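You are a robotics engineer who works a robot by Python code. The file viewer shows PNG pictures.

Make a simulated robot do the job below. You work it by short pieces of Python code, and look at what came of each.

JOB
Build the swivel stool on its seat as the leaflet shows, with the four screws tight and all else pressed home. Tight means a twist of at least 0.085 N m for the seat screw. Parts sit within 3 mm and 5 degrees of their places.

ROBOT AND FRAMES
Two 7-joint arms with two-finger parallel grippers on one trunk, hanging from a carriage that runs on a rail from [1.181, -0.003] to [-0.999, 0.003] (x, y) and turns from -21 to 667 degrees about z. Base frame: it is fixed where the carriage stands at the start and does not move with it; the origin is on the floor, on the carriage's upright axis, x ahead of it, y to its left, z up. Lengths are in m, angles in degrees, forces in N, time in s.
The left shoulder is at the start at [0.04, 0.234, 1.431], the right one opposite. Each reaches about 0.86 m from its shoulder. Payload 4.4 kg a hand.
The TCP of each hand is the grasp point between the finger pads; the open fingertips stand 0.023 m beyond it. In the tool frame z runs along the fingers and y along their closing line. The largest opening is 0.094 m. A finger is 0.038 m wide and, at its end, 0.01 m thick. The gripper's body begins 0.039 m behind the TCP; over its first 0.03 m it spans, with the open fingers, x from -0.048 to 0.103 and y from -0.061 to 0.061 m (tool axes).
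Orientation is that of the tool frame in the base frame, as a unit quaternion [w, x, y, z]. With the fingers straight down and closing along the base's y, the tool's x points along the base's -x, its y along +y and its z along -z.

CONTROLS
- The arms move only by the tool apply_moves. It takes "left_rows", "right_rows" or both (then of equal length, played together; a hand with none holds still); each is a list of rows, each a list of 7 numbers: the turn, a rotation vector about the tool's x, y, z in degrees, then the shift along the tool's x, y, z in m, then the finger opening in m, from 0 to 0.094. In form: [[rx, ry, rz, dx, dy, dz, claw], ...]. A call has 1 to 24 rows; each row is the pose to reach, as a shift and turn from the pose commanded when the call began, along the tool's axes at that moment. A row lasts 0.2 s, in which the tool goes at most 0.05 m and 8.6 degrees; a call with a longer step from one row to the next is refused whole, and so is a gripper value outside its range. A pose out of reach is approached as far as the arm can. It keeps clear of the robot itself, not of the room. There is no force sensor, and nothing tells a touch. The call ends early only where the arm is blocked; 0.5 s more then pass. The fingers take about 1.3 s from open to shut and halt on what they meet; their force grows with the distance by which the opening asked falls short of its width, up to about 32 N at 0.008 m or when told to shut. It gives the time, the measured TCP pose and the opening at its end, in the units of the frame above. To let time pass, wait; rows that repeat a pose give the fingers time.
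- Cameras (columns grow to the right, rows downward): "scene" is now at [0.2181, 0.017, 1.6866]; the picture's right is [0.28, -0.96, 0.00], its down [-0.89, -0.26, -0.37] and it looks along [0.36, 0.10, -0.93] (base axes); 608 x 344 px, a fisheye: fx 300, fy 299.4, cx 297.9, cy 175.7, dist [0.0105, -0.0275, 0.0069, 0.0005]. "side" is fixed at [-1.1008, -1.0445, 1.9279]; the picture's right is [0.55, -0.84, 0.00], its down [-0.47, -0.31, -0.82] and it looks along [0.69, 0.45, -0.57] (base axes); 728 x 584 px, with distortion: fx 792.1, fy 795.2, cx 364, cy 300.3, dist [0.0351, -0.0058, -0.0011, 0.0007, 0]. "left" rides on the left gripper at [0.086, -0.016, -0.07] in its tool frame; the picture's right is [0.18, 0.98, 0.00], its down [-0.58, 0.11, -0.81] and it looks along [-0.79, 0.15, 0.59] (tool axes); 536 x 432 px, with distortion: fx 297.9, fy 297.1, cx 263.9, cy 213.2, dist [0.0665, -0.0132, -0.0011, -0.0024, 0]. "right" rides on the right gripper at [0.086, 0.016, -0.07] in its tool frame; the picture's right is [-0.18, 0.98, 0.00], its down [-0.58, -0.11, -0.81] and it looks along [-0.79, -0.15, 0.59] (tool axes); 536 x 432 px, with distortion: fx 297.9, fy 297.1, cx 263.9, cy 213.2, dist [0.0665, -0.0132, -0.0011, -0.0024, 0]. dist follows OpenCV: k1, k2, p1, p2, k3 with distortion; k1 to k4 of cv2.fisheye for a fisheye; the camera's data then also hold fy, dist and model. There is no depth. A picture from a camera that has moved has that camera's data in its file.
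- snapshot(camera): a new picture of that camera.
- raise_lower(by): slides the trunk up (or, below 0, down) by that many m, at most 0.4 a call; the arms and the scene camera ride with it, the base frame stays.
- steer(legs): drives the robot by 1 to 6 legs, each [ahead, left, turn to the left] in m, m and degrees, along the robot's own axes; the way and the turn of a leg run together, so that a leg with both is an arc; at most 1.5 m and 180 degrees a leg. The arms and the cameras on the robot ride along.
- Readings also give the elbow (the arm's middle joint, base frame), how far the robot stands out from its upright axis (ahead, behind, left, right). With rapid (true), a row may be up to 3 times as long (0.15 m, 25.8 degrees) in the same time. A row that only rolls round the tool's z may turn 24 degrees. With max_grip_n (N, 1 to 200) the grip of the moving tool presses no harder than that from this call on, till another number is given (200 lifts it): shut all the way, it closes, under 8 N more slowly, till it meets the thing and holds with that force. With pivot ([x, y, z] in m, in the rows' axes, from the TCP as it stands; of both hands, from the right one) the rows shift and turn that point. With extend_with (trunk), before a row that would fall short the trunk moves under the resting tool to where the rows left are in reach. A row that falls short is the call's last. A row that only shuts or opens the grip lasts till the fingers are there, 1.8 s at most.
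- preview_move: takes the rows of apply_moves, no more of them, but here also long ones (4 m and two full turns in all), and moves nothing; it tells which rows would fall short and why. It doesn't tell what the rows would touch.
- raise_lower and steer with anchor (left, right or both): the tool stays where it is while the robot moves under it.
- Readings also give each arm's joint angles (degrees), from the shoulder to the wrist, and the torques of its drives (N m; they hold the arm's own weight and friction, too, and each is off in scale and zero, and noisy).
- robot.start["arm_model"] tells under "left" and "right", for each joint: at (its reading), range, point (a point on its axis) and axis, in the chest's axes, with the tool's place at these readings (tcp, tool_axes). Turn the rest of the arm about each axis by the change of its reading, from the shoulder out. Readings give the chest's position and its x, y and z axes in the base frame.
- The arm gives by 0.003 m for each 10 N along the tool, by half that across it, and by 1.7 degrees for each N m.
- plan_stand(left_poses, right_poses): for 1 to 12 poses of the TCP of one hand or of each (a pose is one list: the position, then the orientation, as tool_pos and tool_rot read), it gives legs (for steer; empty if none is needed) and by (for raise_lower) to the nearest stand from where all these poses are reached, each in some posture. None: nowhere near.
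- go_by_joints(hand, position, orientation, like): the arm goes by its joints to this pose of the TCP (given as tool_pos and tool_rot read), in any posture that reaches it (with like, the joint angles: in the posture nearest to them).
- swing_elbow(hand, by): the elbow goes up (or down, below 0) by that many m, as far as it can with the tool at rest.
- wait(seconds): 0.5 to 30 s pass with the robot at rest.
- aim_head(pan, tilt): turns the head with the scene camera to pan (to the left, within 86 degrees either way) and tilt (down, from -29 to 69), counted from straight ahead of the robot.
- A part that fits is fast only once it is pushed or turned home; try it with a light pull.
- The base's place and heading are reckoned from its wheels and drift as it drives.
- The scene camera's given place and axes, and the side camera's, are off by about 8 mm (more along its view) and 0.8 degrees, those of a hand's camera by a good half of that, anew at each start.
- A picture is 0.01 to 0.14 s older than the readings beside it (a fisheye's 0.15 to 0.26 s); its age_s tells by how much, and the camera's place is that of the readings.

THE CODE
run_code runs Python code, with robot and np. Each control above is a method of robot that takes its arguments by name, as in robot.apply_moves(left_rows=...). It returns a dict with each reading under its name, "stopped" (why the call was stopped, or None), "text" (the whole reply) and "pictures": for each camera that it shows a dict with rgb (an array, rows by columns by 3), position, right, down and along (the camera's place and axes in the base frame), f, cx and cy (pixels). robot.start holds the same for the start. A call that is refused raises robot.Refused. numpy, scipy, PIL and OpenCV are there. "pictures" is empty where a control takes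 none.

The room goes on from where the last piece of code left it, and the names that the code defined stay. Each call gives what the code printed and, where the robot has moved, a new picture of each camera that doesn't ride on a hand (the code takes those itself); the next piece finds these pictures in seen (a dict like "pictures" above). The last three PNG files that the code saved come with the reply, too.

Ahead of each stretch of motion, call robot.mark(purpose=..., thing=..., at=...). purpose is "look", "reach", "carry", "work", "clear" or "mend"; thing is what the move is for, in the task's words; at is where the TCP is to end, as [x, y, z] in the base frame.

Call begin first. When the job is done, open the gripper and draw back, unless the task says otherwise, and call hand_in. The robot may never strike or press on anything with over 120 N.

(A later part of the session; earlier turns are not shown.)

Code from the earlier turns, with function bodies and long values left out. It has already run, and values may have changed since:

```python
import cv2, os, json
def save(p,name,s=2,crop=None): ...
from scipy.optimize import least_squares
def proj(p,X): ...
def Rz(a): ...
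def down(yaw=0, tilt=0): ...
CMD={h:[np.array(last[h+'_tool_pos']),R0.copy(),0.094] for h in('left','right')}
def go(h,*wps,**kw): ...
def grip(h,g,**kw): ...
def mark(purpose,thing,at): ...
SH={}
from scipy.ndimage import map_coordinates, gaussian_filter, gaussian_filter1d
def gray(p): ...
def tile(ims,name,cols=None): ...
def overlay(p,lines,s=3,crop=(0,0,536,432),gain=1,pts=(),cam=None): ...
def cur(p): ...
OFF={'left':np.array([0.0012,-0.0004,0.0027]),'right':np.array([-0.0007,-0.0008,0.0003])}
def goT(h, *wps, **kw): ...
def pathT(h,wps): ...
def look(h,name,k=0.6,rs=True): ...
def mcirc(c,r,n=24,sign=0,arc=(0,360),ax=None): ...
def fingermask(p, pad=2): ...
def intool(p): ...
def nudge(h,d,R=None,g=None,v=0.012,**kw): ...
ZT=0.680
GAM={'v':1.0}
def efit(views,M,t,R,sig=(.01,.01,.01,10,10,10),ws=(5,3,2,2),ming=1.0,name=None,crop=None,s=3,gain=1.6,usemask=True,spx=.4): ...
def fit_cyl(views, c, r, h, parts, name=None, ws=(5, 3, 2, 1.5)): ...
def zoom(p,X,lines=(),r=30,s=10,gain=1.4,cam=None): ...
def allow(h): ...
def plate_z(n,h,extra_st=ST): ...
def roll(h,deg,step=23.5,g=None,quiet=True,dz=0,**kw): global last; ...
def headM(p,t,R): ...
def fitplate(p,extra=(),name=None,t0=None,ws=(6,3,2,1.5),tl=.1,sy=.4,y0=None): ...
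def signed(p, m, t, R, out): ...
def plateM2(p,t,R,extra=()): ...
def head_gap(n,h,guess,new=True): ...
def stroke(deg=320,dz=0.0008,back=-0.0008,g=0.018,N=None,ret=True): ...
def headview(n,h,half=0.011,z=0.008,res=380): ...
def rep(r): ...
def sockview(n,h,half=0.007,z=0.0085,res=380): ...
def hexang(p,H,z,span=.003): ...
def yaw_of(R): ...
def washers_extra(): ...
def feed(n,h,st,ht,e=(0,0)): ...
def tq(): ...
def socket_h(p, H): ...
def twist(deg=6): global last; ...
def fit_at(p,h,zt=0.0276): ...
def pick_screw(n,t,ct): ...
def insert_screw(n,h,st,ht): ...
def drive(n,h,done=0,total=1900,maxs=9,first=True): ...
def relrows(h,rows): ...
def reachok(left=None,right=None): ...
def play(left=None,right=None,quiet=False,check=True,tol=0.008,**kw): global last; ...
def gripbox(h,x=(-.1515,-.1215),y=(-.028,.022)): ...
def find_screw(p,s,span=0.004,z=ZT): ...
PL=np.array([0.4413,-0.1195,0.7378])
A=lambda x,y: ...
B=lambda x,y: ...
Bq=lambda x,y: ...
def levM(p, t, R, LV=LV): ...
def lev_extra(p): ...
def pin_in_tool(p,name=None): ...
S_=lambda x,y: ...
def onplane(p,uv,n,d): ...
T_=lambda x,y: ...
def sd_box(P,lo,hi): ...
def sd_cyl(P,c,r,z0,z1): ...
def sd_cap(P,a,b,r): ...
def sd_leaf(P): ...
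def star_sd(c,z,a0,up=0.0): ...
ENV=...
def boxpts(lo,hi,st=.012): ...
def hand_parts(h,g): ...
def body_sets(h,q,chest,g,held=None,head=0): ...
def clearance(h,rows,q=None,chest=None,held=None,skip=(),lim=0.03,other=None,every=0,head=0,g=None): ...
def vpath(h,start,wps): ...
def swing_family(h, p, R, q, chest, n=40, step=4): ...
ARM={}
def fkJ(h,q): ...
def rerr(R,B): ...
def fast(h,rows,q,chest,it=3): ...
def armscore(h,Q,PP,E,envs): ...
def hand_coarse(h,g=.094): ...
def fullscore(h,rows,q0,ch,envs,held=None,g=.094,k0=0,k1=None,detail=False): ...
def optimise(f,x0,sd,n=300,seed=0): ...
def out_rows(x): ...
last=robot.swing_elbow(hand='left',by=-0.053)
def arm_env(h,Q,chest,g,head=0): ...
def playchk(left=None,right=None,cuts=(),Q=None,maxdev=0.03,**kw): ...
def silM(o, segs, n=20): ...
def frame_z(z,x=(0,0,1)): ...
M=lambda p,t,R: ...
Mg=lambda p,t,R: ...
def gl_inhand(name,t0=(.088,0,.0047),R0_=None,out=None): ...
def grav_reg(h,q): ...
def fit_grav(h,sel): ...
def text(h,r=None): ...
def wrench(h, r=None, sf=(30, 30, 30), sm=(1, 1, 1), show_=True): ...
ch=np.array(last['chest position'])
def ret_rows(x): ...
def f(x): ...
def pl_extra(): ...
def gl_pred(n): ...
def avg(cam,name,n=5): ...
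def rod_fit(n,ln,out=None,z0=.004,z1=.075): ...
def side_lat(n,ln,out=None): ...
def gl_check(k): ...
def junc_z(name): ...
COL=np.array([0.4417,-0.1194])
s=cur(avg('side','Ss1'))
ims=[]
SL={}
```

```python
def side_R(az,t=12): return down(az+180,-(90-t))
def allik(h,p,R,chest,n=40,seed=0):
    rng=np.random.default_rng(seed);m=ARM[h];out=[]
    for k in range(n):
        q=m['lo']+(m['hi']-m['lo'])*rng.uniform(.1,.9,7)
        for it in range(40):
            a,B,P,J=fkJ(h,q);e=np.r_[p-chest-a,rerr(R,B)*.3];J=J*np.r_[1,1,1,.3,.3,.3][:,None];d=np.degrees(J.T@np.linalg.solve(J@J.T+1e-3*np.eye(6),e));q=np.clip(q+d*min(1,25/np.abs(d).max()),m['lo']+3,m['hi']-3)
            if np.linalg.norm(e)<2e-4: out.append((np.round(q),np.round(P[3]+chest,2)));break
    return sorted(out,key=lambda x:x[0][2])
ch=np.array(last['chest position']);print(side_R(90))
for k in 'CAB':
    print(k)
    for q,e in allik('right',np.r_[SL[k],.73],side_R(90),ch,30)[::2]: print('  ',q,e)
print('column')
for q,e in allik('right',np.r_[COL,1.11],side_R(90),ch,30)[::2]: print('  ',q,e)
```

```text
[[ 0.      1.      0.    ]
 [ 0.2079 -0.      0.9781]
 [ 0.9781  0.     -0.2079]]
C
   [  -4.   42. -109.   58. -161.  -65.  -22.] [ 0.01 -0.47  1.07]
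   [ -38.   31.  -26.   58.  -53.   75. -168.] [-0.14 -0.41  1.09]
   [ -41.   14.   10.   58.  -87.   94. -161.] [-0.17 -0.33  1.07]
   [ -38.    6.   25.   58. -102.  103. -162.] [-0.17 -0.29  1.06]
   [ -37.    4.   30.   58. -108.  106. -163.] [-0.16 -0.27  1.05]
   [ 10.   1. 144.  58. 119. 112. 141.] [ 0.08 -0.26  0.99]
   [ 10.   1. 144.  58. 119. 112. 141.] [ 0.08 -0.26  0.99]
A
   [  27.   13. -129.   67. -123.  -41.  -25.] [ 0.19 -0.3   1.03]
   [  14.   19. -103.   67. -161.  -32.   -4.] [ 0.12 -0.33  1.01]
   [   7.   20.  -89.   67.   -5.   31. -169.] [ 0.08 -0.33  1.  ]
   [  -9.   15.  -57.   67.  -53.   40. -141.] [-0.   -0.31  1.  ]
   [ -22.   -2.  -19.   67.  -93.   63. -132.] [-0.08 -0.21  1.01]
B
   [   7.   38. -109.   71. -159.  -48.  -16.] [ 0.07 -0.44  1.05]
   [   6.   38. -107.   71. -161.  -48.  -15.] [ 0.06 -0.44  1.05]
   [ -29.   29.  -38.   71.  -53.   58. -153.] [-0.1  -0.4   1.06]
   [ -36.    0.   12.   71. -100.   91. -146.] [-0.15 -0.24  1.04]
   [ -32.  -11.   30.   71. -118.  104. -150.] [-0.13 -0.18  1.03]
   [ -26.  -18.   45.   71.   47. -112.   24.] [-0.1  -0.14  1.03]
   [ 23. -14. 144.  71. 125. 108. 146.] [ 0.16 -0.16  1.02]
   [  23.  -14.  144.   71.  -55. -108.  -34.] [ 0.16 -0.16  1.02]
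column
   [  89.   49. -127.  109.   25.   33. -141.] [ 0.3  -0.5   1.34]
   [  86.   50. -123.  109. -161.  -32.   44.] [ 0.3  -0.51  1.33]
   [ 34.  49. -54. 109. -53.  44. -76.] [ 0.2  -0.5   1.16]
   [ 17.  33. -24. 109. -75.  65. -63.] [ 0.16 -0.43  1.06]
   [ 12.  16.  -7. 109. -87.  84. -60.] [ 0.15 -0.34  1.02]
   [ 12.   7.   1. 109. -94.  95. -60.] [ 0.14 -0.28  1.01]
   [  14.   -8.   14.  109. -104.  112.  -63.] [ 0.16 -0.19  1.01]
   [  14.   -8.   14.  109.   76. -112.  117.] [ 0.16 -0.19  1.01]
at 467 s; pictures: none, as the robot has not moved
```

```python
SL={'C':np.array([-.097,-.2594]),'A':np.array([.1185,.044]),'B':np.array([.005,-.1445])};Z0=0.010;ZG=0.728
Rs_=side_R(90);Rn=CMD['right'][1];Pn=CMD['right'][0]+OFF['right']
pre=np.r_[SL['C'],ZG]-Rs_[:,2]*(Z0+.085)
Rmid=down(90,52)@Rz(85)
rr=pathT('right',[(Pn+[-.03,-.07,.02],down(92,36)@Rz(15),None),((0.2,-0.34,0.87),Rmid,None),((-0.05,-0.36,0.80),down(90,74)@Rz(165),None),(pre,Rs_,None,.03)])
QR=clearance('right',rr,lim=.05,every=4)
Pl=CMD['left'][0];Rl=CMD['left'][1];park=np.array([0.46,0.13,1.0])
st=(Pl+[0,0,-.003],Rl,.09)
ll=vpath('left',st,[(Pl-Rl[:,2]*.075,None,None,.03),((0.34,0.0,0.99),down(-35,55),None),(park,down(-96,0),.07)])
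oth=[body_sets('right',q,ch,.094)[0] for q in QR];QL=clearance('left',ll,lim=.05,every=4,other=oth)
```

```text
3 [ 21.  56. -56.  93.  96. -53. -58.] elb [ 0.14 -0.53  1.16] short 0.0
7 [  9.  65. -55.  99. 110. -45. -42.] elb [ 0.09 -0.56  1.19] short 0.0
11 [ -7.  72. -53. 102. 132. -37. -38.] elb [ 0.04 -0.58  1.22] short 0.0
15 [-16.  71. -55.  96. 147. -43. -32.] elb [ 0.02 -0.58  1.22] short 0.0
19 [-23.  65. -59.  84. 159. -54. -23.] elb [-0.02 -0.56  1.19] short 0.0
23 [-26.  53. -62.  63. 164. -70.  -9.] elb [-0.05 -0.52  1.14] short 0.0
25 [-23.  46. -65.  49. 164. -78.  -5.] elb [-0.06 -0.48  1.1 ] short 0.0
right 26 rows; end q [-23.  46. -65.  49. 164. -78.  -5.] elb [-0.06 -0.48  1.1 ] short 0.000 margin [ 39.  68.  82.  42.   0.  37. 106.] max step 10.0
   close: [('conn', 'bench', 26, 25), ('finger', 'bench', 40, 25), ('finger', 'rack', 40, 24), ('body', 'bench', 44, 25), ('elbow', 'shelf', 47, 12), ('body', 'rack', 47, 25), ('finger', 'C', 48, 24)]
3 [ -0.   2. -63.  92. -85. -53.  85.] elb [0.05 0.22 0.99] short 0.0
7 [  7.  21. -66. 120. -30. -57.  50.] elb [0.1  0.34 1.01] short 0.0
11 [ 27.  34. -70. 126.  12. -65.  29.] elb [0.2  0.42 1.08] short 0.0
15 [ 44.  37. -75. 118.  44. -73.   2.] elb [0.27 0.44 1.14] short 0.0
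19 [ 56.  35. -80. 106.  61. -86. -25.] elb [0.31 0.42 1.19] short 0.0
20 [ 57.  35. -80. 105.  62. -87. -27.] elb [0.32 0.42 1.19] short 0.0
left 21 rows; end q [ 57.  35. -80. 105.  62. -87. -27.] elb [0.32 0.42 1.19] short 0.000 margin [66. 19. 67. 18. 74. 28. 78.] max step 15.0
   close: [('elbow', 'wall', -132, 15), ('upper', 'wall', -117, 15), ('fore', 'wall', -14, 16), ('elbow', 'leaflet', -13, 5), ('upper', 'leaflet', 2, 5), ('finger', 'col', 20, 0), ('body', 'col', 25, 0), ('conn', 'col', 32, 0), ('finger', 'other arm', 34, 0), ('cam', 'col', 37, 0), ('fore', 'leaflet', 40, 8), ('cam', 'other arm', 49, 0)]
at 467 s; pictures: none, as the robot has not moved
```

```python
EN=('wall','nb','nbitems','leaflet','block','A','B','C','seat','boss','lever','col','star','shelf','rack')
qL=np.array(last['left_joint angles']);qR=np.array(last['right_joint angles'])
def l_rows(x): return vpath('left',st,[(Pl-Rl[:,2]*.04+[0,0,x[0]],None,None,.035),(x[1:4],down(x[4],x[5]),None),(x[6:9],down(x[9],x[10]),.07)])
def f(x):
    rows=l_rows(x);r=fullscore('left',rows,qL,ch,[e for e in EN if e!='col'],detail=True);Hc=hand_coarse('left')
    dc=min((ENV['col'](Hc[:,:3]@R.T+p)-Hc[:,3]).min() for p,R,g in rows);de=(ENV['col'](Hc[:,:3]@rows[-1][1].T+rows[-1][0])-Hc[:,3]).min()
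    return r[0]+min(dc-.018,0)*3+min(de-.13,0)-len(rows)*.0007+min(r[4][:,1].min()+6,0)*.004-abs(x[9]+96)*.0001-abs(x[10])*.0002
xl,b=optimise(f,[.07,.42,.0,1.10,-20,70,.60,.13,1.0,-90,10],[.03,.03,.03,.03,10,10,.03,.02,.03,10,8],260);ll=l_rows(xl);print(b,np.round(xl,3));QL=clearance('left',ll,lim=.05,every=4)
def r_rows(x):
    Rs_=side_R(x[0]);pre=np.r_[SL['C'],ZG]-Rs_[:,2]*(Z0+.085)
    return pathT('right',[(x[1:4],down(x[4],x[5])@Rz(x[6]),None),(x[7:10],down(x[10],x[11])@Rz(x[12]),None),(pre,Rs_,None,.035)])
def f(x):
    rows=r_rows(x);r=fullscore('right',rows,qR,ch,[e for e in EN if e not in('C','rack')],detail=True);Hc=hand_coarse('right')
    dc=min(min((ENV[e](Hc[:,:3]@R.T+p)-Hc[:,3]).min() for e in('C','rack','bench')) for p,R,g in rows[:-3])
    return r[0]+min(dc-.035,0)*2-len(rows)*.0007+min(20,(164-np.abs(r[4][:,4]).max()))*.001
xq,b=optimise(f,[75,.33,-.30,.88,90,42,40,0.0,-.35,.82,80,70,150],[6,.03,.02,.02,8,6,10,.03,.02,.02,8,5,10],260);rr=r_rows(xq);print(b,np.round(xq,3));QR=clearance('right',rr,lim=.05,every=4)
```

```text
0.04077176200262216 [  0.125   0.39   -0.056   1.117  -5.442  73.363   0.671   0.081   1.079 -70.504   0.446]
3 [  4.  -4. -59. 100. -77. -54.  70.] elb [0.08 0.18 0.99] short 0.0
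7 [  7.  -1. -51. 123. -37. -75.  32.] elb [0.11 0.2  1.  ] short 0.0
11 [ 25.   5. -39. 114.   4. -88.   8.] elb [0.22 0.25 1.03] short 0.0
15 [ 43.   6. -35.  88.  28. -99. -16.] elb [0.31 0.26 1.11] short 0.0
19 [  61.    1.  -39.   50.   35. -101.  -42.] elb [0.38 0.22 1.2 ] short 0.0
left 20 rows; end q [  61.    1.  -39.   50.   35. -101.  -42.] elb [0.38 0.22 1.2 ] short 0.000 margin [68. 19. 87. 21. 77. 13. 80.] max step 12.0
   close: [('finger', 'col', 17, 4), ('body', 'col', 19, 0), ('conn', 'col', 27, 0), ('cam', 'col', 32, 0), ('elbow', 'leaflet', 36, 11), ('elbow', 'wall', 48, 14)]
0.09369357486539637 [123.586   0.378  -0.294   0.886  81.601  25.325  10.434   0.184  -0.376   0.837 125.804  47.804 122.488]
3 [ 21.  60. -59. 103.  74. -51. -38.] elb [ 0.13 -0.54  1.17] short 0.0
7 [ 16.  64. -60. 101.  86. -56. -21.] elb [ 0.11 -0.56  1.19] short 0.0
11 [  9.  66. -61.  96. 101. -59. -11.] elb [ 0.08 -0.57  1.19] short 0.0
15 [  2.  64. -64.  88. 114. -63.  -0.] elb [ 0.06 -0.56  1.18] short 0.0
19 [ -6.  56. -69.  74. 124. -69.   9.] elb [ 0.03 -0.53  1.13] short 0.0
22 [-10.  49. -70.  62. 131. -74.  13.] elb [ 0.  -0.5  1.1] short 0.0
right 23 rows; end q [-10.  49. -70.  62. 131. -74.  13.] elb [ 0.  -0.5  1.1] short 0.000 margin [ 56.  69.  77.  41.  33.  41. 109.] max step 9.0
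   close: [('conn', 'rack', 6, 22), ('finger', 'rack', 20, 22), ('body', 'rack', 24, 22), ('conn', 'bench', 26, 22), ('finger', 'bench', 40, 22), ('body', 'bench', 44, 22)]
at 467 s; pictures: none, as the robot has not moved
```

```python
def l_rows(x): return vpath('left',st,[(Pl-Rl[:,2]*.04+[0,0,x[0]],None,None,.035),(x[1:4],down(x[4],x[5]),None),((x[6],x[7],x[8]),down(-96,0),.07)])
def f(x):
    rows=l_rows(x);r=fullscore('left',rows,qL,ch,[e for e in EN if e!='col'],detail=True);Hc=hand_coarse('left')
    dc=min((ENV['col'](Hc[:,:3]@R.T+p)-Hc[:,3]).min() for p,R,g in rows)
    return r[0]+min(dc-.018,0)*3-len(rows)*.0005+min(r[4][:,1].min()+8,0)*.004-np.linalg.norm((x[6:9]-[.53,.11,.97])*[1,1,.5])*.15
xl,b=optimise(f,[.125,.40,-.05,1.11,-5,70,.57,.10,1.0],[.02,.03,.03,.03,12,10,.02,.015,.02],260);ll=l_rows(xl);print(b,np.round(xl,3));QL=clearance('left',ll,lim=.05,every=4)
x0=xq.copy();x0[0]=106
def f(x):
    x=x.copy();x[0]=106;rows=r_rows(x);r=fullscore('right',rows,qR,ch,[e for e in EN if e not in('C','rack')],detail=True);Hc=hand_coarse('right')
    dc=min(min((ENV[e](Hc[:,:3]@R.T+p)-Hc[:,3]).min() for e in('C','rack','bench')) for p,R,g in rows[:-3])
    return r[0]+min(dc-.035,0)*2-len(rows)*.0007+min(25,(164-np.abs(r[4][:,4]).max()))*.001
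xq,b=optimise(f,x0,[0,.03,.02,.02,8,6,10,.03,.02,.02,8,5,10],160);rr=r_rows(xq);print(b,np.round(xq,3));QR=clearance('right',rr,lim=.05,every=4)
Rs_=side_R(106);clearance('right',vpath('right',rr[-1],[(np.r_[SL['C'],ZG]-Rs_[:,2]*Z0,None,None)]),QR[-1],lim=.03)
oth=[body_sets('right',q,ch,.094)[0] for q in QR];QL=clearance('left',ll,lim=.06,other=oth,skip=tuple(ENV))
```

```text
0.03478502266147089 [  0.154   0.393  -0.015   1.089 -14.649  40.704   0.571   0.043   0.995]
3 [  5.  -4. -59.  99. -77. -54.  71.] elb [0.09 0.18 1.  ] short 0.0
7 [  4.  -4. -55. 118. -47. -68.  40.] elb [0.08 0.19 0.99] short 0.0
11 [  7.  -5. -43. 127. -18. -96.  20.] elb [0.11 0.18 1.  ] short 0.0
15 [  18.    1.  -36.  117.    7. -101.   -1.] elb [0.18 0.22 1.02] short 0.0
19 [  30.    5.  -37.   99.   24. -103.  -25.] elb [0.25 0.25 1.05] short 0.0
23 [  43.    5.  -43.   75.   32. -103.  -53.] elb [0.31 0.24 1.1 ] short 0.0
24 [  44.    5.  -44.   73.   32. -103.  -55.] elb [0.32 0.24 1.11] short 0.0
left 25 rows; end q [  44.    5.  -44.   73.   32. -103.  -55.] elb [0.32 0.24 1.11] short 0.000 margin [70. 18. 87. 17. 77. 11. 80.] max step 10.0
   close: [('body', 'col', 19, 0), ('finger', 'col', 20, 1), ('conn', 'col', 26, 0), ('cam', 'col', 31, 0), ('elbow', 'leaflet', 41, 18)]
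0.09721298433605038 [106.      0.321  -0.254   0.839  86.685  19.182  24.272   0.271  -0.354   0.838 157.253  22.823 133.297]
3 [ 18.  52. -61. 103.  60. -53. -28.] elb [ 0.13 -0.51  1.13] short 0.0
7 [ 14.  57. -59. 104.  61. -64.  -3.] elb [ 0.11 -0.53  1.15] short 0.0
11 [ 11.  60. -58.  99.  74. -72.  11.] elb [ 0.1  -0.54  1.16] short 0.0
15 [ -1.  60. -56.  92.  94. -68.  16.] elb [ 0.06 -0.55  1.16] short 0.0
19 [-14.  57. -53.  79. 116. -67.  13.] elb [ 0.   -0.53  1.14] short 0.0
23 [-24.  47. -50.  58. 134. -77.   8.] elb [-0.05 -0.49  1.11] short 0.0
24 [-24.  46. -50.  55. 136. -78.   8.] elb [-0.06 -0.49  1.1 ] short 0.0
right 25 rows; end q [-24.  46. -50.  55. 136. -78.   8.] elb [-0.06 -0.49  1.1 ] short 0.000 margin [ 42.  68.  85.  39.  28.  37. 110.] max step 12.0
   close: [('body', 'rack', 24, 24), ('finger', 'rack', 25, 23), ('conn', 'bench', 26, 24), ('conn', 'rack', 27, 22), ('finger', 'bench', 40, 24), ('body', 'bench', 44, 24), ('finger', 'C', 50, 23)]
right 3 rows; end q [-26.  41. -52.  61. 133. -69.  11.] elb [-0.08 -0.46  1.09] short 0.000 margin [ 40.  64.  95.  55.  29.  39. 161.] max step 5.0
   close: [('conn', 'bench', 13, 2), ('body', 'C', 13, 2), ('finger', 'C', 14, 1), ('body', 'rack', 21, 1), ('finger', 'bench', 27, 2), ('wrist', 'bench', 27, 2), ('finger', 'rack', 27, 0), ('conn', 'C', 28, 2)]
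left 25 rows; end q [  44.    5.  -44.   73.   32. -103.  -55.] elb [0.32 0.24 1.11] short 0.000 margin [70. 18. 87. 17. 77. 11. 80.] max step 10.0
   close: [('finger', 'other arm', 29, 0), ('body', 'other arm', 36, 0), ('cam', 'other arm', 40, 0)]
at 467 s; pictures: none, as the robot has not moved
```

```python
mark('clear','gas lift',xl[6:9])
go('left',(st[0],None,0.0,.003),quiet=True,tol=.02);grip('left',0.09,quiet=True,tol=.02)
mark('reach','smallest sleeve',np.r_[SL['C'],ZG])
playchk(ll,rr,(12,),{'left':QL,'right':QR},maxdev=.025,tol=.014)
p=look('right','Rc1');save(p,'a.png',2)
```

```text
row 12 left elbow off prediction 15 mm [5.5, -6.7, -41.2, 127.4, -19.0, -95.1, 17.1]
row 12 right elbow off prediction 5 mm [11.7, 60.3, -58.1, 100.1, 73.8, -72.0, 12.0]
left pos [0.5713 0.0416 0.9971] err [ 0.6 -1.7  1.9] rot [-0.1 -0.2 -0.5] grip 0.07 q [43.7, 3.9, -42.8, 73.3, 31.3, -104.1, -56.1] elb [0.3167, 0.2388, 1.1076] tq [19.67, -3.44, 5.82, 7.03, -0.16, -0.3, 0.32]
right pos [-0.0707 -0.3485  0.7461] err [-0.8  2.1  2.9] rot [-0.3 -0.3 -0.2] grip 0.0939 q [-24.8, 47.1, -51.2, 58.0, 137.3, -76.4, 8.1] elb [-0.0553, -0.492, 1.1033] tq [-4.08, 11.6, 0.32, 0.26, -0.06, -0.77, -0.01]
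t 475.3 chest [0.0003, -0.0005, 1.3619] stopped None
row 25 left elbow off prediction 4 mm [43.7, 3.9, -42.8, 73.3, 31.3, -104.1, -56.1]
row 25 right elbow off prediction 9 mm [-24.8, 47.1, -51.2, 58.0, 137.3, -76.4, 8.1]
Rc1 tcp [-0.0713 -0.3493  0.7467] off [-1.4  1.2  3.5] cam-meas [-1.1 -1.7  1.3] rot [-0.39 -0.28 -0.12]
at 475 s; pictures: scene, side, a.png
```

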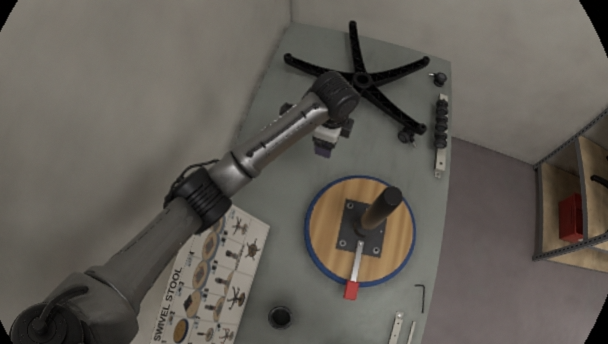

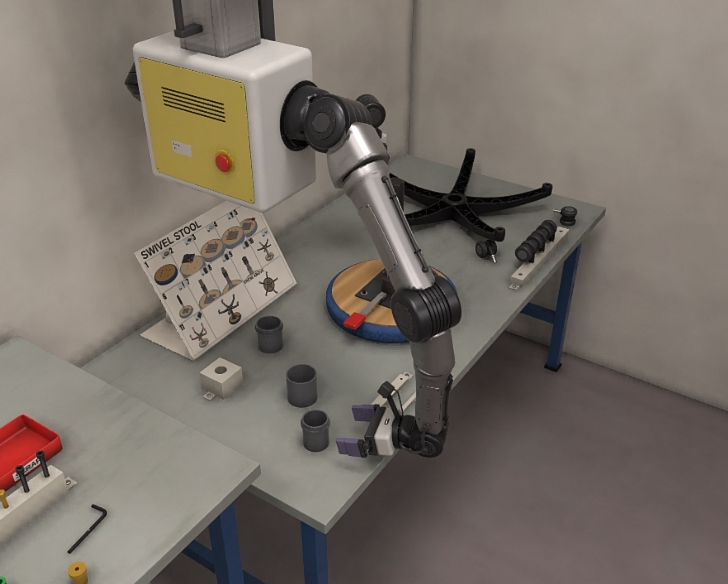

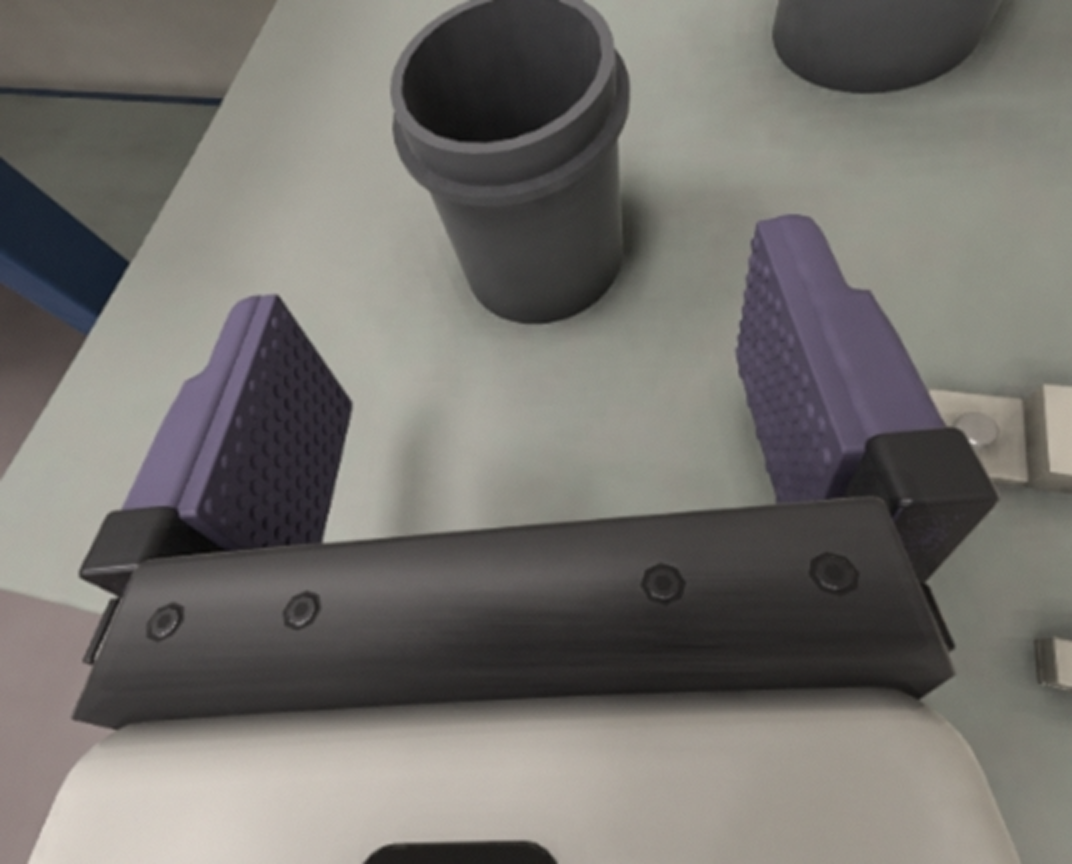

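```python
def edge_pts(p,m,w):
    X=m[:,:3];uv=proj(p,X);tu=proj(p,X+1e-4*m[:,3:6])-uv;tu/=np.linalg.norm(tu,axis=1)[:,None]+1e-12;nn=np.c_[tu[:,1],-tu[:,0]]
    H,W=p['rgb'].shape[:2];ok=(uv[:,0]>2)&(uv[:,0]<W-3)&(uv[:,1]>2)&(uv[:,1]<H-3)
    if 'hand' in p:
        if '_m' not in p: p['_m']=fingermask(p)
        ok[ok]=p['_m'][uv[ok,1].round().astype(int),uv[ok,0].round().astype(int)]==0
    o=np.arange(-w-1,w+1.01,.1);g=(gray(p)/255)**GAM['v'];I=0
    for dt in(-1,0,1):
        Q=uv[:,None,:]+nn[:,None,:]*o[None,:,None]+dt*tu[:,None,:];I=I+map_coordinates(g,[Q[...,1],Q[...,0]],order=3,mode='nearest')/3
    G=np.abs(gaussian_filter1d(I,5,axis=1,order=1,mode='nearest')*10);G[:,:10]=0;G[:,-10:]=0;j=G.argmax(1);gm=G.max(1)/(I[np.arange(len(j)),j]+(12/255)**GAM['v'])*100/GAM['v']
    ok&=(gm>1.5)&(j>10)&(j<len(o)-11);return ok,uv+nn*o[j][:,None],nn
def pfit(views,model,x0,sig,ws=(4,2,1.5,1),name=None,s=4,gain=1.6):
    x0=np.array(x0,float);sig=np.array(sig,float);x=x0.copy()
    for w in ws:
        E=[(p,)+edge_pts(p,model(p,x),w) for p in views]
        F=lambda y:np.concatenate([((proj(p,model(p,y)[:,:3])-e)*nn).sum(1)[ok]/.4 for p,ok,e,nn in E]+[(y-x0)/sig])
        r=least_squares(F,x,loss='cauchy',f_scale=max(w*.8,1.2),x_scale=sig);x=r.x
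    if name:
        ims=[]
        for p,ok,e,nn in E:
            uv=proj(p,model(p,x)[:,:3]);H,W=p['rgb'].shape[:2];u=uv[ok];c=(max(int(u[:,0].min())-15,0),max(int(u[:,1].min())-15,0),min(int(u[:,0].max())+15,W),min(int(u[:,1].max())+15,H));sc=min(s*2,760/(c[2]-c[0]),760/(c[3]-c[1]))
            im=overlay(p,[],sc,c,gain,cam=p)
            for u,k in zip(uv,ok): cv2.circle(im,tuple(np.round(((u-c[:2]+.5)*sc-.5)).astype(int)),1,(0,255,0) if k else (255,0,0),-1)
            ims.append(im)
        tile(ims,name,min(len(ims),2))
    return x,(int(sum(e[1].sum() for e in E)),round(float(np.median(np.abs(r.fun[:-len(x)])))*.4,2))
def sleeveM(o,ro,ri,H,rc=None,zc=None,base=True):
    a=np.degrees(np.arctan2(o[1],o[0]));b=np.degrees(np.arccos(ro/np.hypot(o[0],o[1])))
    m=[mcirc((0,0,H),ro,48),mcirc((0,0,H),ri,48),silM(o,[(.003,ro,(zc-.012) if rc else H-.003,ro)],12)]
    if base: m.append(mcirc((0,0,0),ro,20,arc=(a-b+8,a+b-8)))
    if rc: m.append(mcirc((0,0,zc),rc,24,arc=(a-b,a+b)))
    return np.concatenate(m)
def slM(p,x):
    t=np.array([x[0],x[1],ZT]);m=sleeveM(p['position']-t,*x[2:]);m[:,:3]+=t;return m
x,i=pfit([cur(SH['Rc1'])],slM,[*SL['C'],.0285,.026,.073,.031,.061],[.003,.003,.002,.002,.002,.002,.003],ws=(3,2,1.5,1),name='a.png');print(np.round(x*1e3,2),i)
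```

```text
[ -97.82 -260.06   28.52   25.41   72.39   32.28   62.72] (137, 0.1)
at 475 s; pictures: a.png
```

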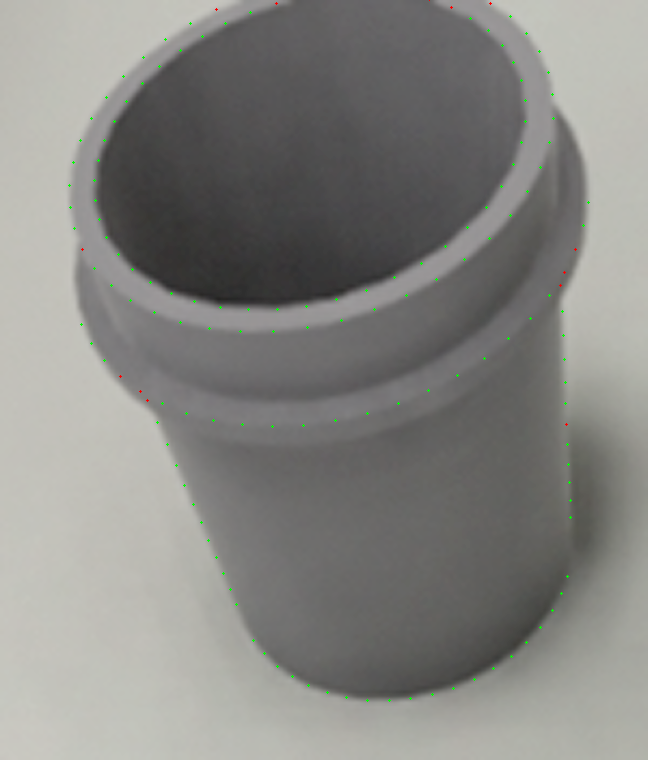

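```python
SLD={'C':x[2:].copy()};SL['C']=x[:2].copy();Z0=0.012;HG=0.034;TS=18
def sl_grasp(k,az): Rg=side_R(az,TS);return np.r_[SL[k],ZT+HG]-Rg[:,2]*Z0,Rg
g,Rg=sl_grasp('C',106)
rows=pathT('right',[(g-Rg[:,2]*.035+[0,0,.002],Rg,None,.025),(g,None,None,.015)]);clearance('right',rows,lim=.02)
mark('reach','smallest sleeve',g);play(None,rows);wrench('right')
p=look('right','Rc2');c=cur(p)
x,i=pfit([c],slM,np.r_[SL['C'],SLD['C']],[.003,.003,1e-5,1e-5,.003,1e-5,.003],ws=(8,4,2,1),name='a.png');print(np.round(x*1e3,2),i,'in tool',np.round(p['Rt'].T@(np.r_[x[:2],ZT+HG]-p['tcp'])*1e3,1))
save(p,'b.png',1.5)
```

```text
right 6 rows; end q [-26.  42. -53.  62. 133. -62.  11.] elb [-0.07 -0.46  1.09] short 0.000 margin [ 40.  65.  94.  56.  27.  40. 161.] max step 5.0
   close: [('conn', 'bench', 2, 5), ('finger', 'bench', 8, 5), ('body', 'C', 10, 5), ('finger', 'C', 14, 4), ('body', 'rack', 15, 4), ('body', 'bench', 19, 5)]
right pos [-0.0941 -0.2703  0.7181] err [-0.8  2.2  4.3] rot [ 0.5 -0.1 -0. ] grip 0.0939 q [-26.0, 42.0, -54.3, 62.9, 134.1, -61.4, 10.7] elb [-0.0734, -0.4663, 1.0884] tq [-5.36, 9.32, 0.05, 1.05, 0.02, -0.9, -0.1]
t 476.9 chest [0.0008, 0.0003, 1.3629] stopped None
right F [-0.8 -0.1  0.6] M [ 0.12 -0.03 -0.29] sd [0.68 0.71 2.37 0.38 0.12 0.16]
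Rc2 tcp [-0.0939 -0.2705  0.7181] off [-0.6  2.   4.3] cam-meas [ 0.5 -0.3  0. ] rot [ 0.34 -0.08 -0.03]
[ -97.67 -260.14   28.52   25.42   72.55   32.28   63.54] (130, 0.17) in tool [-0.6 -0.8 11.7]
at 477 s; pictures: scene, side, a.png, b.png
```

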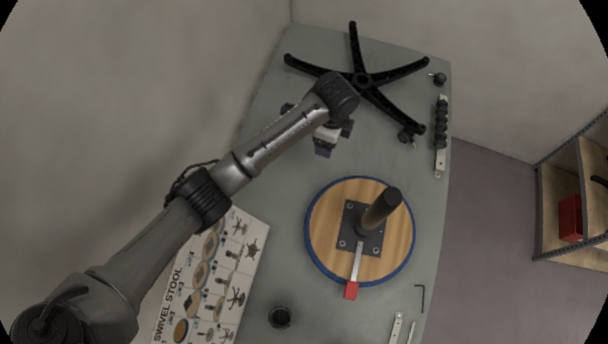

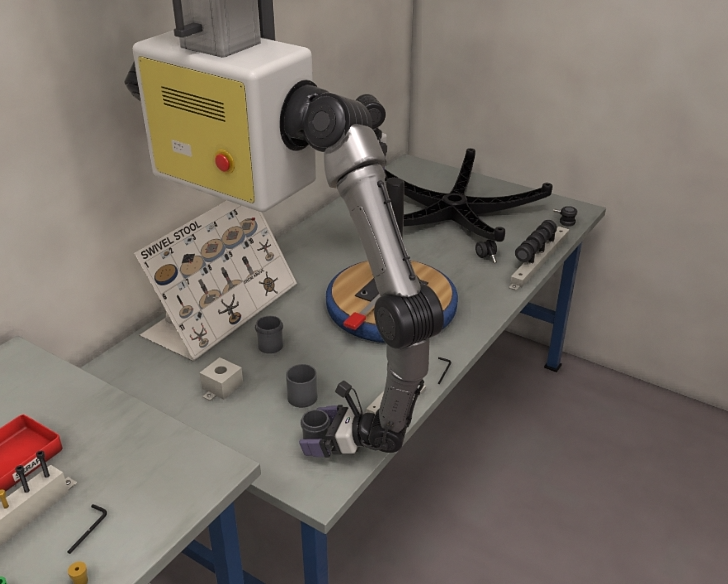

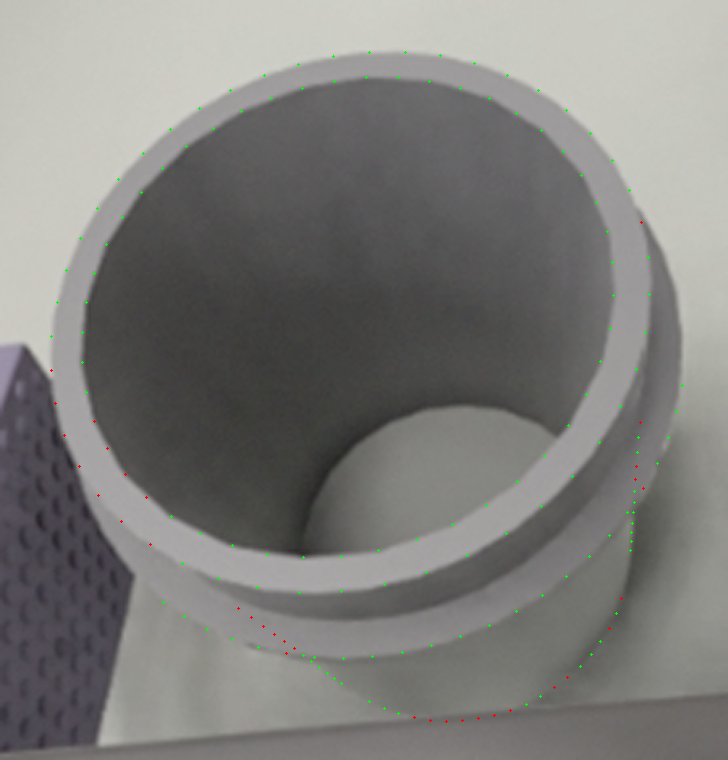

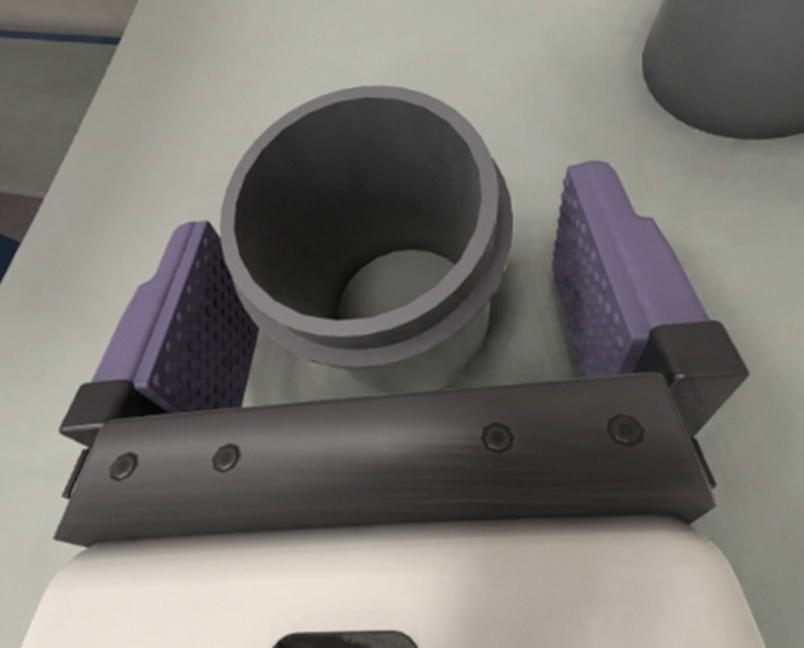

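```python
def sl_inhand(name,k,t0,R0_,out=None,ws=(5,3,1.5,1),inner=True):
    q=intool(SH[name]);d=SLD[k]
    def M(p,t,R):
        o=R.T@(p['position']-t);m=[mcirc((0,0,d[2]),d[0],48),mcirc((0,0,d[2]),d[1],48)];a=np.degrees(np.arctan2(o[1],o[0]))
        if inner: m.append(mcirc((0,0,0),d[1],30,arc=(a+130,a+230)))
        return np.concatenate(m)
    t,R,i=efit([q],M,t0,R0_,sig=(.003,.003,.003,3,3,3),ws=ws,name=out,s=2.5,usemask=False,ming=1.5);R=frame_z(R[:,2],(0,0,1))
    print(name,'base in tool',np.round(t*1e3,2),'lean from 18 deg: %.2f sideways %.2f'%(np.degrees(np.arctan2(-R[2,2],R[0,2]))-TS,np.degrees(R[1,2])),i['n'],i['med']);return t,R
grip('right',0.0)
t0=p['Rt'].T@(np.r_[x[:2],ZT]-p['tcp']);R0s=frame_z(p['Rt'].T@[0,0,1.],(0,0,1))
mark('carry','smallest sleeve',(COL[0],COL[1]-.012,0.816))
goT('right',(g+[0.005,-.008,.06],None,None,.03))
look('right','Rc3');ts,Rs=sl_inhand('Rc3','C',t0,R0s,'a.png');print(t0)
```

```text
right pos [-0.094  -0.2705  0.7181] err [-0.7  2.   4.3] rot [-0.   0.  -0.1] grip 0.0562 q [-26.0, 42.0, -54.3, 62.9, 134.0, -61.4, 10.8] elb [-0.0734, -0.4663, 1.0884] tq [-5.49, 9.12, -0.02, 1.05, 0.03, -0.86, -0.05]
t 478.5 chest [0.0008, 0.0003, 1.3629] stopped None
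right pos [-0.0884 -0.2789  0.7766] err [0.3 1.9 3.1] rot [-0.2 -0.1  0. ] grip 0.0562 q [-32.2, 51.8, -52.2, 80.4, 134.7, -55.2, 15.4] elb [-0.0764, -0.5123, 1.1377] tq [-5.96, 9.67, 0.06, 1.89, 0.19, -0.98, -0.08]
t 479.7 chest [0.0008, 0.0004, 1.3628] stopped None
Rc3 tcp [-0.0886 -0.2785  0.7768] off [0.1 2.3 3.3] cam-meas [-0.4  0.8  0.4] rot [-0.16 -0.01  0.02]
Rc3 base in tool [-32.66  -0.24  22.41] lean from 18 deg: -0.21 sideways 0.12 125 0.19
[-0.033  -0.0009  0.022 ]
at 480 s; pictures: scene, side, a.png
```

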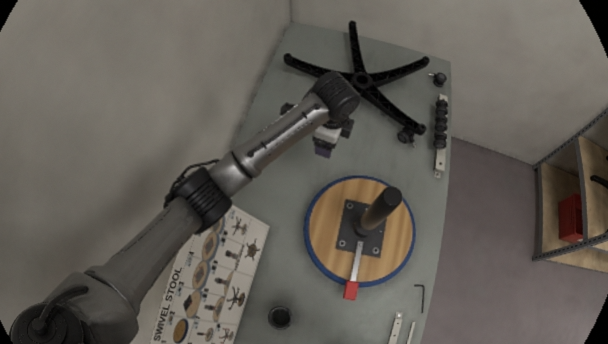

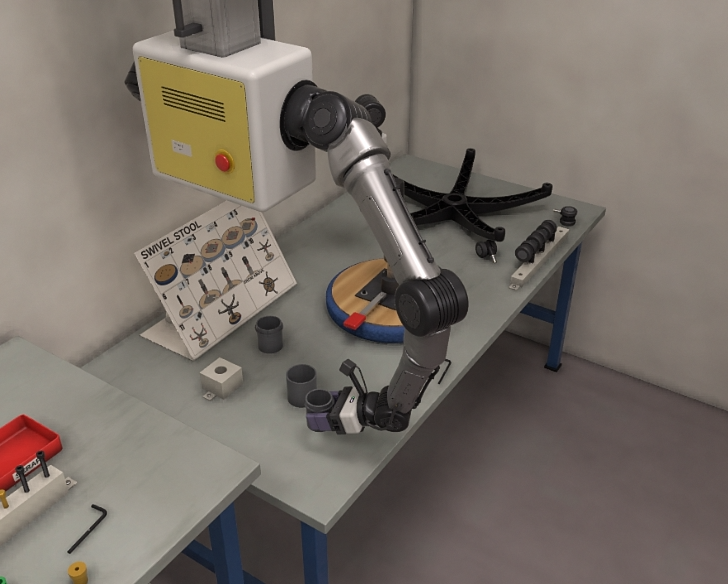

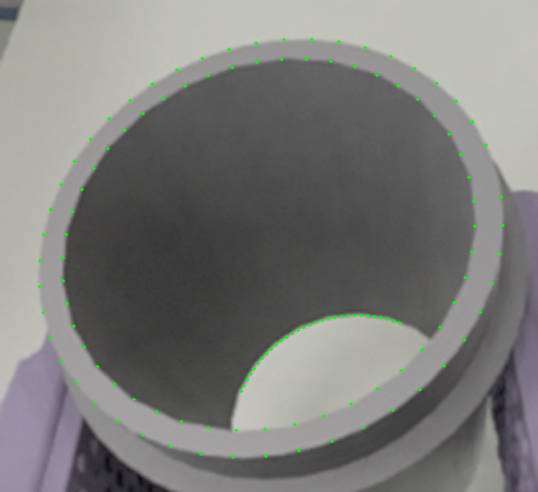

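```python
CT=1.051
def sl_pose(base,az,ts): Rg=side_R(az,TS);return np.array(base)-Rg@ts,Rg
def held_sl(ts,Rs,r): return np.array([[*(ts+Rs[:,2]*z),r] for z in(.025,.05)])
def plan_sl(ts,Rs,r,zend,x0,n=150):
    qR=np.array(last['right_joint angles']);ch=np.array(last['chest position']);H=held_sl(ts,Rs,r);ENV['larm']=arm_env('left',[last['left_joint angles']],ch,.07)
    def rows_(x):
        e,Rg=sl_pose([*COL,CT+.015],x[0],ts);return pathT('right',[(x[1:4],side_R(x[4],TS),None),(e+[0,0,.022]-Rg[:,2]*[1,1,0]*.07,Rg,None),(e+[0,0,.012],None,None,.03),(e,None,None,.015)])
    def f(x):
        rows=rows_(x);r=fullscore('right',rows,qR,ch,[e for e in EN+('larm',) if e!='col' and e in ENV],H,.06,k0=2,detail=True);Hc=np.r_[hand_coarse('right',.06),H]
        dc=min((ENV['col'](Hc[:,:3]@R.T+p)-Hc[:,3]).min() for p,R,g in rows[:-5])
        dn=[sl_pose([*COL,z],x[0],ts) for z in np.linspace(CT,zend,6)];Q2,PP2,E2=fast('right',dn,r[4][-1],ch);s2=armscore('right',Q2,PP2,E2,('shelf','seat'));m=ARM['right']
        return r[0]+min(dc-.025,0)*2-len(rows)*.0007+min(s2[1],25)*.002-E2.max()*20+min(r[2],25)*.001
    x,b=optimise(f,x0,[8,.04,.03,.03,8],n);rows=rows_(x);print(round(b,3),np.round(x,3));return x,rows
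ENV.pop('C',None);EN=tuple(e for e in EN if e in ENV)
xc,rows=plan_sl(ts,Rs,.033,.778,[80,.2,-.27,.93,95]);H=held_sl(ts,Rs,.033)
QR=clearance('right',rows,held=H,lim=.05,every=4,g=.057,skip=('bench',))
clearance('right',[sl_pose([*COL,z],xc[0],ts)+(0.057,) for z in np.linspace(CT,.778,8)],QR[-1],lim=.03,every=2);print(reachok(None,rows))
```

```text
0.149 [ 77.711   0.186  -0.204   0.915 103.431]
3 [-23.  59. -53.  99. 132. -49.  36.] elb [-0.02 -0.54  1.16] short 0.0
7 [ -5.  61. -52. 110. 128. -48.  62.] elb [ 0.04 -0.55  1.16] short 0.0
11 [  9.  65. -47. 118. 131. -40.  86.] elb [ 0.09 -0.56  1.19] short 0.0
15 [ 31.  61. -51. 118. 120. -33. 115.] elb [ 0.16 -0.55  1.2 ] short 0.0
18 [ 34.  55. -57. 116. 112. -30. 121.] elb [ 0.19 -0.52  1.17] short 0.0
right 19 rows; end q [ 34.  55. -57. 116. 112. -30. 121.] elb [ 0.19 -0.52  1.17] short 0.000 margin [35. 76. 90. 25. 29. 60. 50.] max step 8.0
   close: [('held', 'col', 1, 18), ('finger', 'col', 22, 18), ('body', 'col', 47, 18), ('conn', 'col', 50, 18)]
1 [ 29.  51. -56. 110. 114. -31. 112.] elb [ 0.18 -0.51  1.15] short 0.0
3 [ 21.  45. -53.  99. 119. -34.  97.] elb [ 0.16 -0.48  1.11] short 0.0
5 [ 17.  37. -50.  85. 122. -40.  83.] elb [ 0.15 -0.44  1.07] short 0.0
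7 [ 16.  28. -47.  67. 126. -47.  68.] elb [ 0.15 -0.39  1.04] short 0.0
right 8 rows; end q [ 16.  28. -47.  67. 126. -47.  68.] elb [ 0.15 -0.39  1.04] short 0.000 margin [82. 51. 90. 29. 38. 68. 53.] max step 10.0
   close: [('cam', 'col', 3, 4), ('finger', 'col', 3, 3), ('finger', 'boss', 13, 7), ('body', 'col', 15, 2)]
(True, 'every row is in reach')
at 480 s; pictures: scene, side
```

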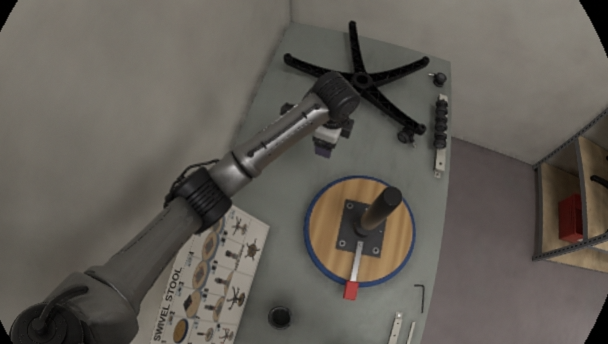

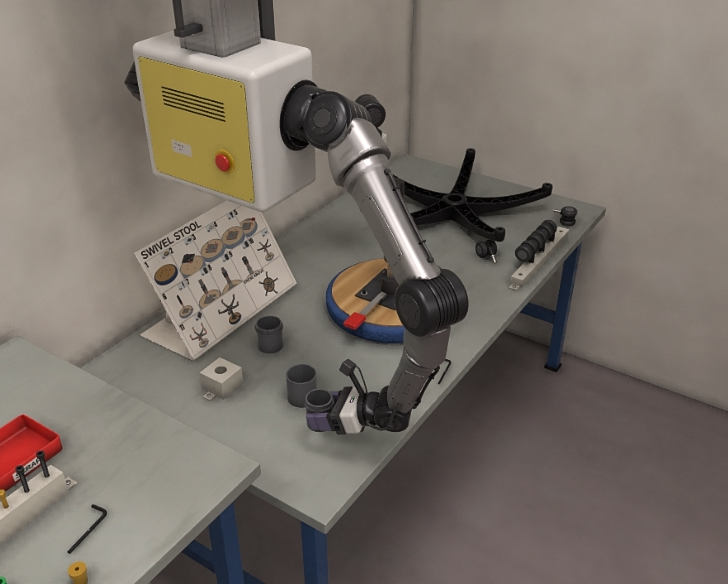

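```python
play(None,rows,tol=.012);p=look('right','Rc4');ts,Rs=sl_inhand('Rc4','C',ts,Rs,inner=False);save(p,'a.png',2)
avg('scene','Cc4',3);tile([zoom(SH['Cc4'],[*COL,1.07],[],40,9,1.6),zoom(avg('side','Sc4',3),[*COL,1.05],[],40,9,1.6)],'b.png')
```

```text
right pos [ 0.44   -0.1304  1.103 ] err [0.2 2.1 2.7] rot [0.3 0.4 0.2] grip 0.0562 q [35.1, 54.5, -57.8, 115.7, 112.5, -29.7, 120.9] elb [0.1902, -0.5258, 1.1776] tq [13.06, 7.02, 8.28, 4.31, 0.36, 0.59, -0.05]
t 483.8 chest [0.0007, 0.0002, 1.363] stopped None
Rc4 tcp [ 0.4404 -0.1308  1.1029] off [0.5 1.7 2.5] cam-meas [ 0.7 -0.8 -0.3] rot [0.14 0.28 0.21]
Rc4 base in tool [-32.7   -0.09  22.19] lean from 18 deg: -0.34 sideways -0.01 91 0.18
at 484 s; pictures: scene, side, a.png, b.png
```

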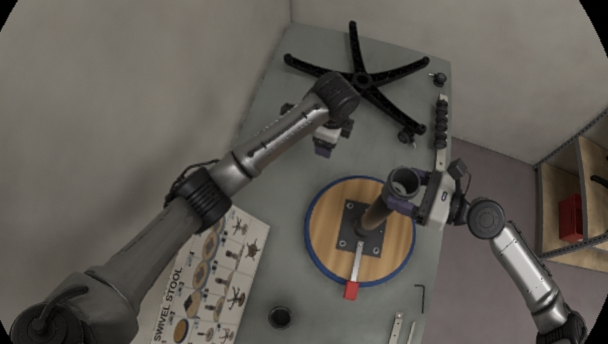

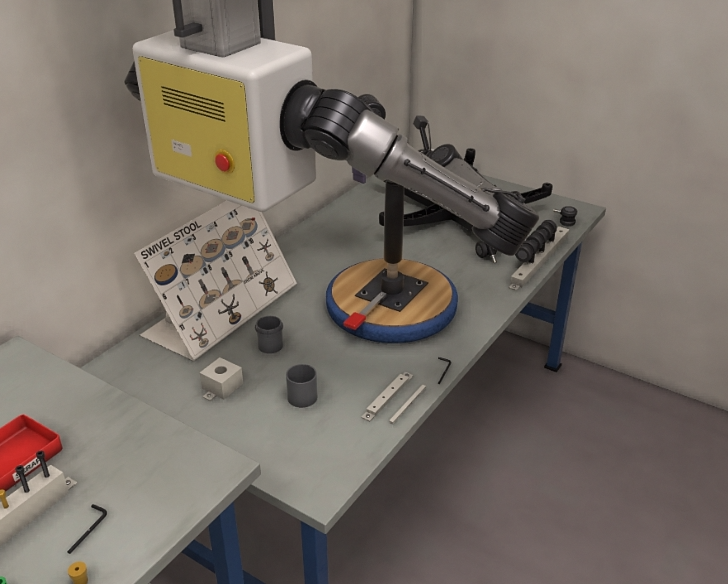

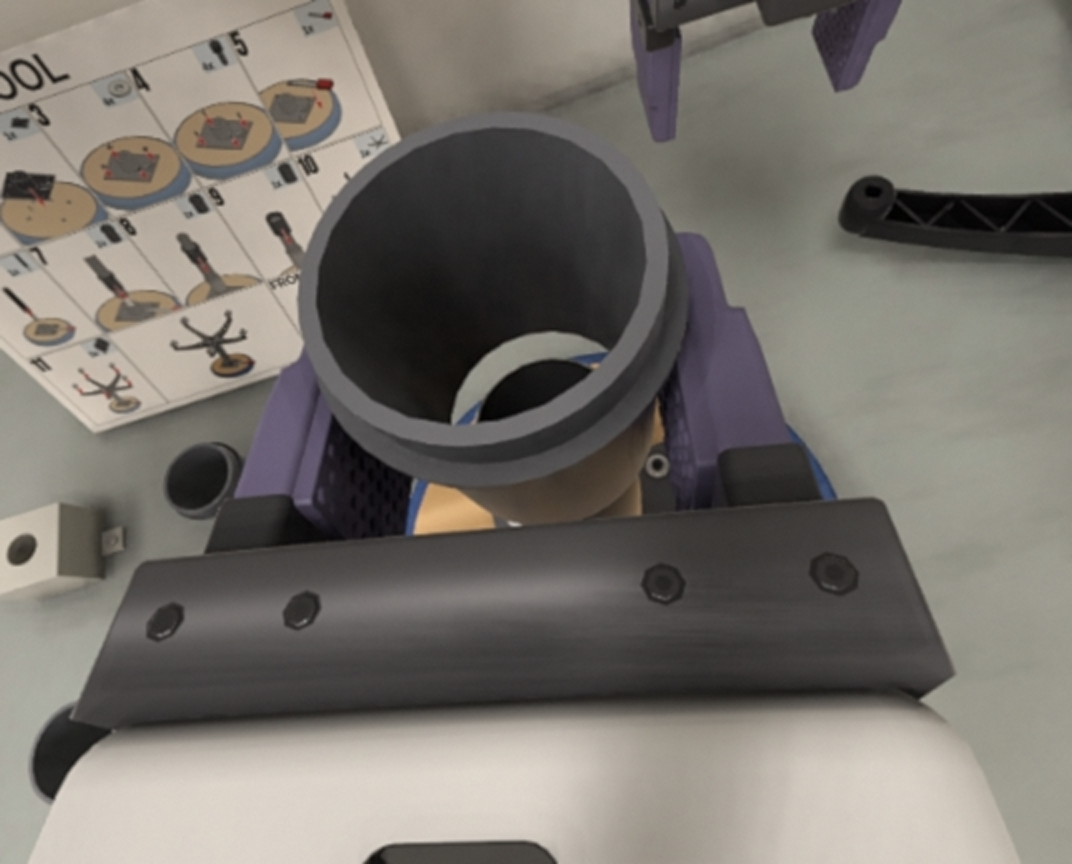

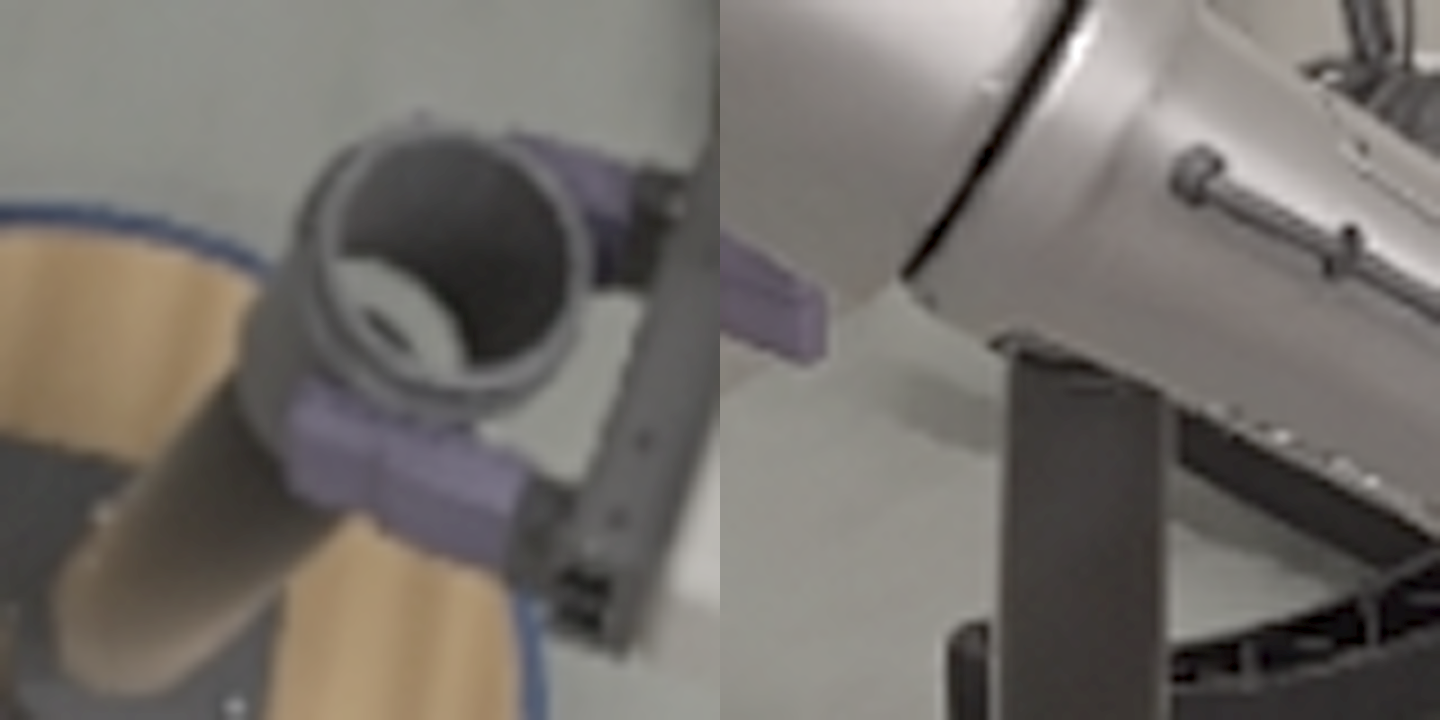

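```python
def col_top(name,ts,out=None,arc=55,x0=None,sig=(.003,.003,.0001,.002),ws=(6,3,1.5)):
    p=cur(SH[name]);a=np.degrees(np.arctan2(*(COL-p['position'][:2])[::-1]))
    x,i=pfit([p],lambda p,x:mcirc(x[:3],x[3],40,arc=(a-arc,a+arc)),[*COL,CT,.0225] if x0 is None else x0,sig,ws,out)
    b=p['tcp']+p['Rt']@ts;print(name,'column top',np.round(x*1e3,2),i,'sleeve base',np.round(b*1e3,1),'offset',np.round((x[:2]-b[:2])*1e3,2));return x,x[:2]-b[:2]
x,e=col_top('Rc4',ts,'a.png')
```

```text
Rc4 column top [ 441.79 -117.39 1051.     21.59] (37, 0.11) sleeve base [ 442.4 -119.9 1064.9] offset [-0.59  2.54]
at 484 s; pictures: a.png
```

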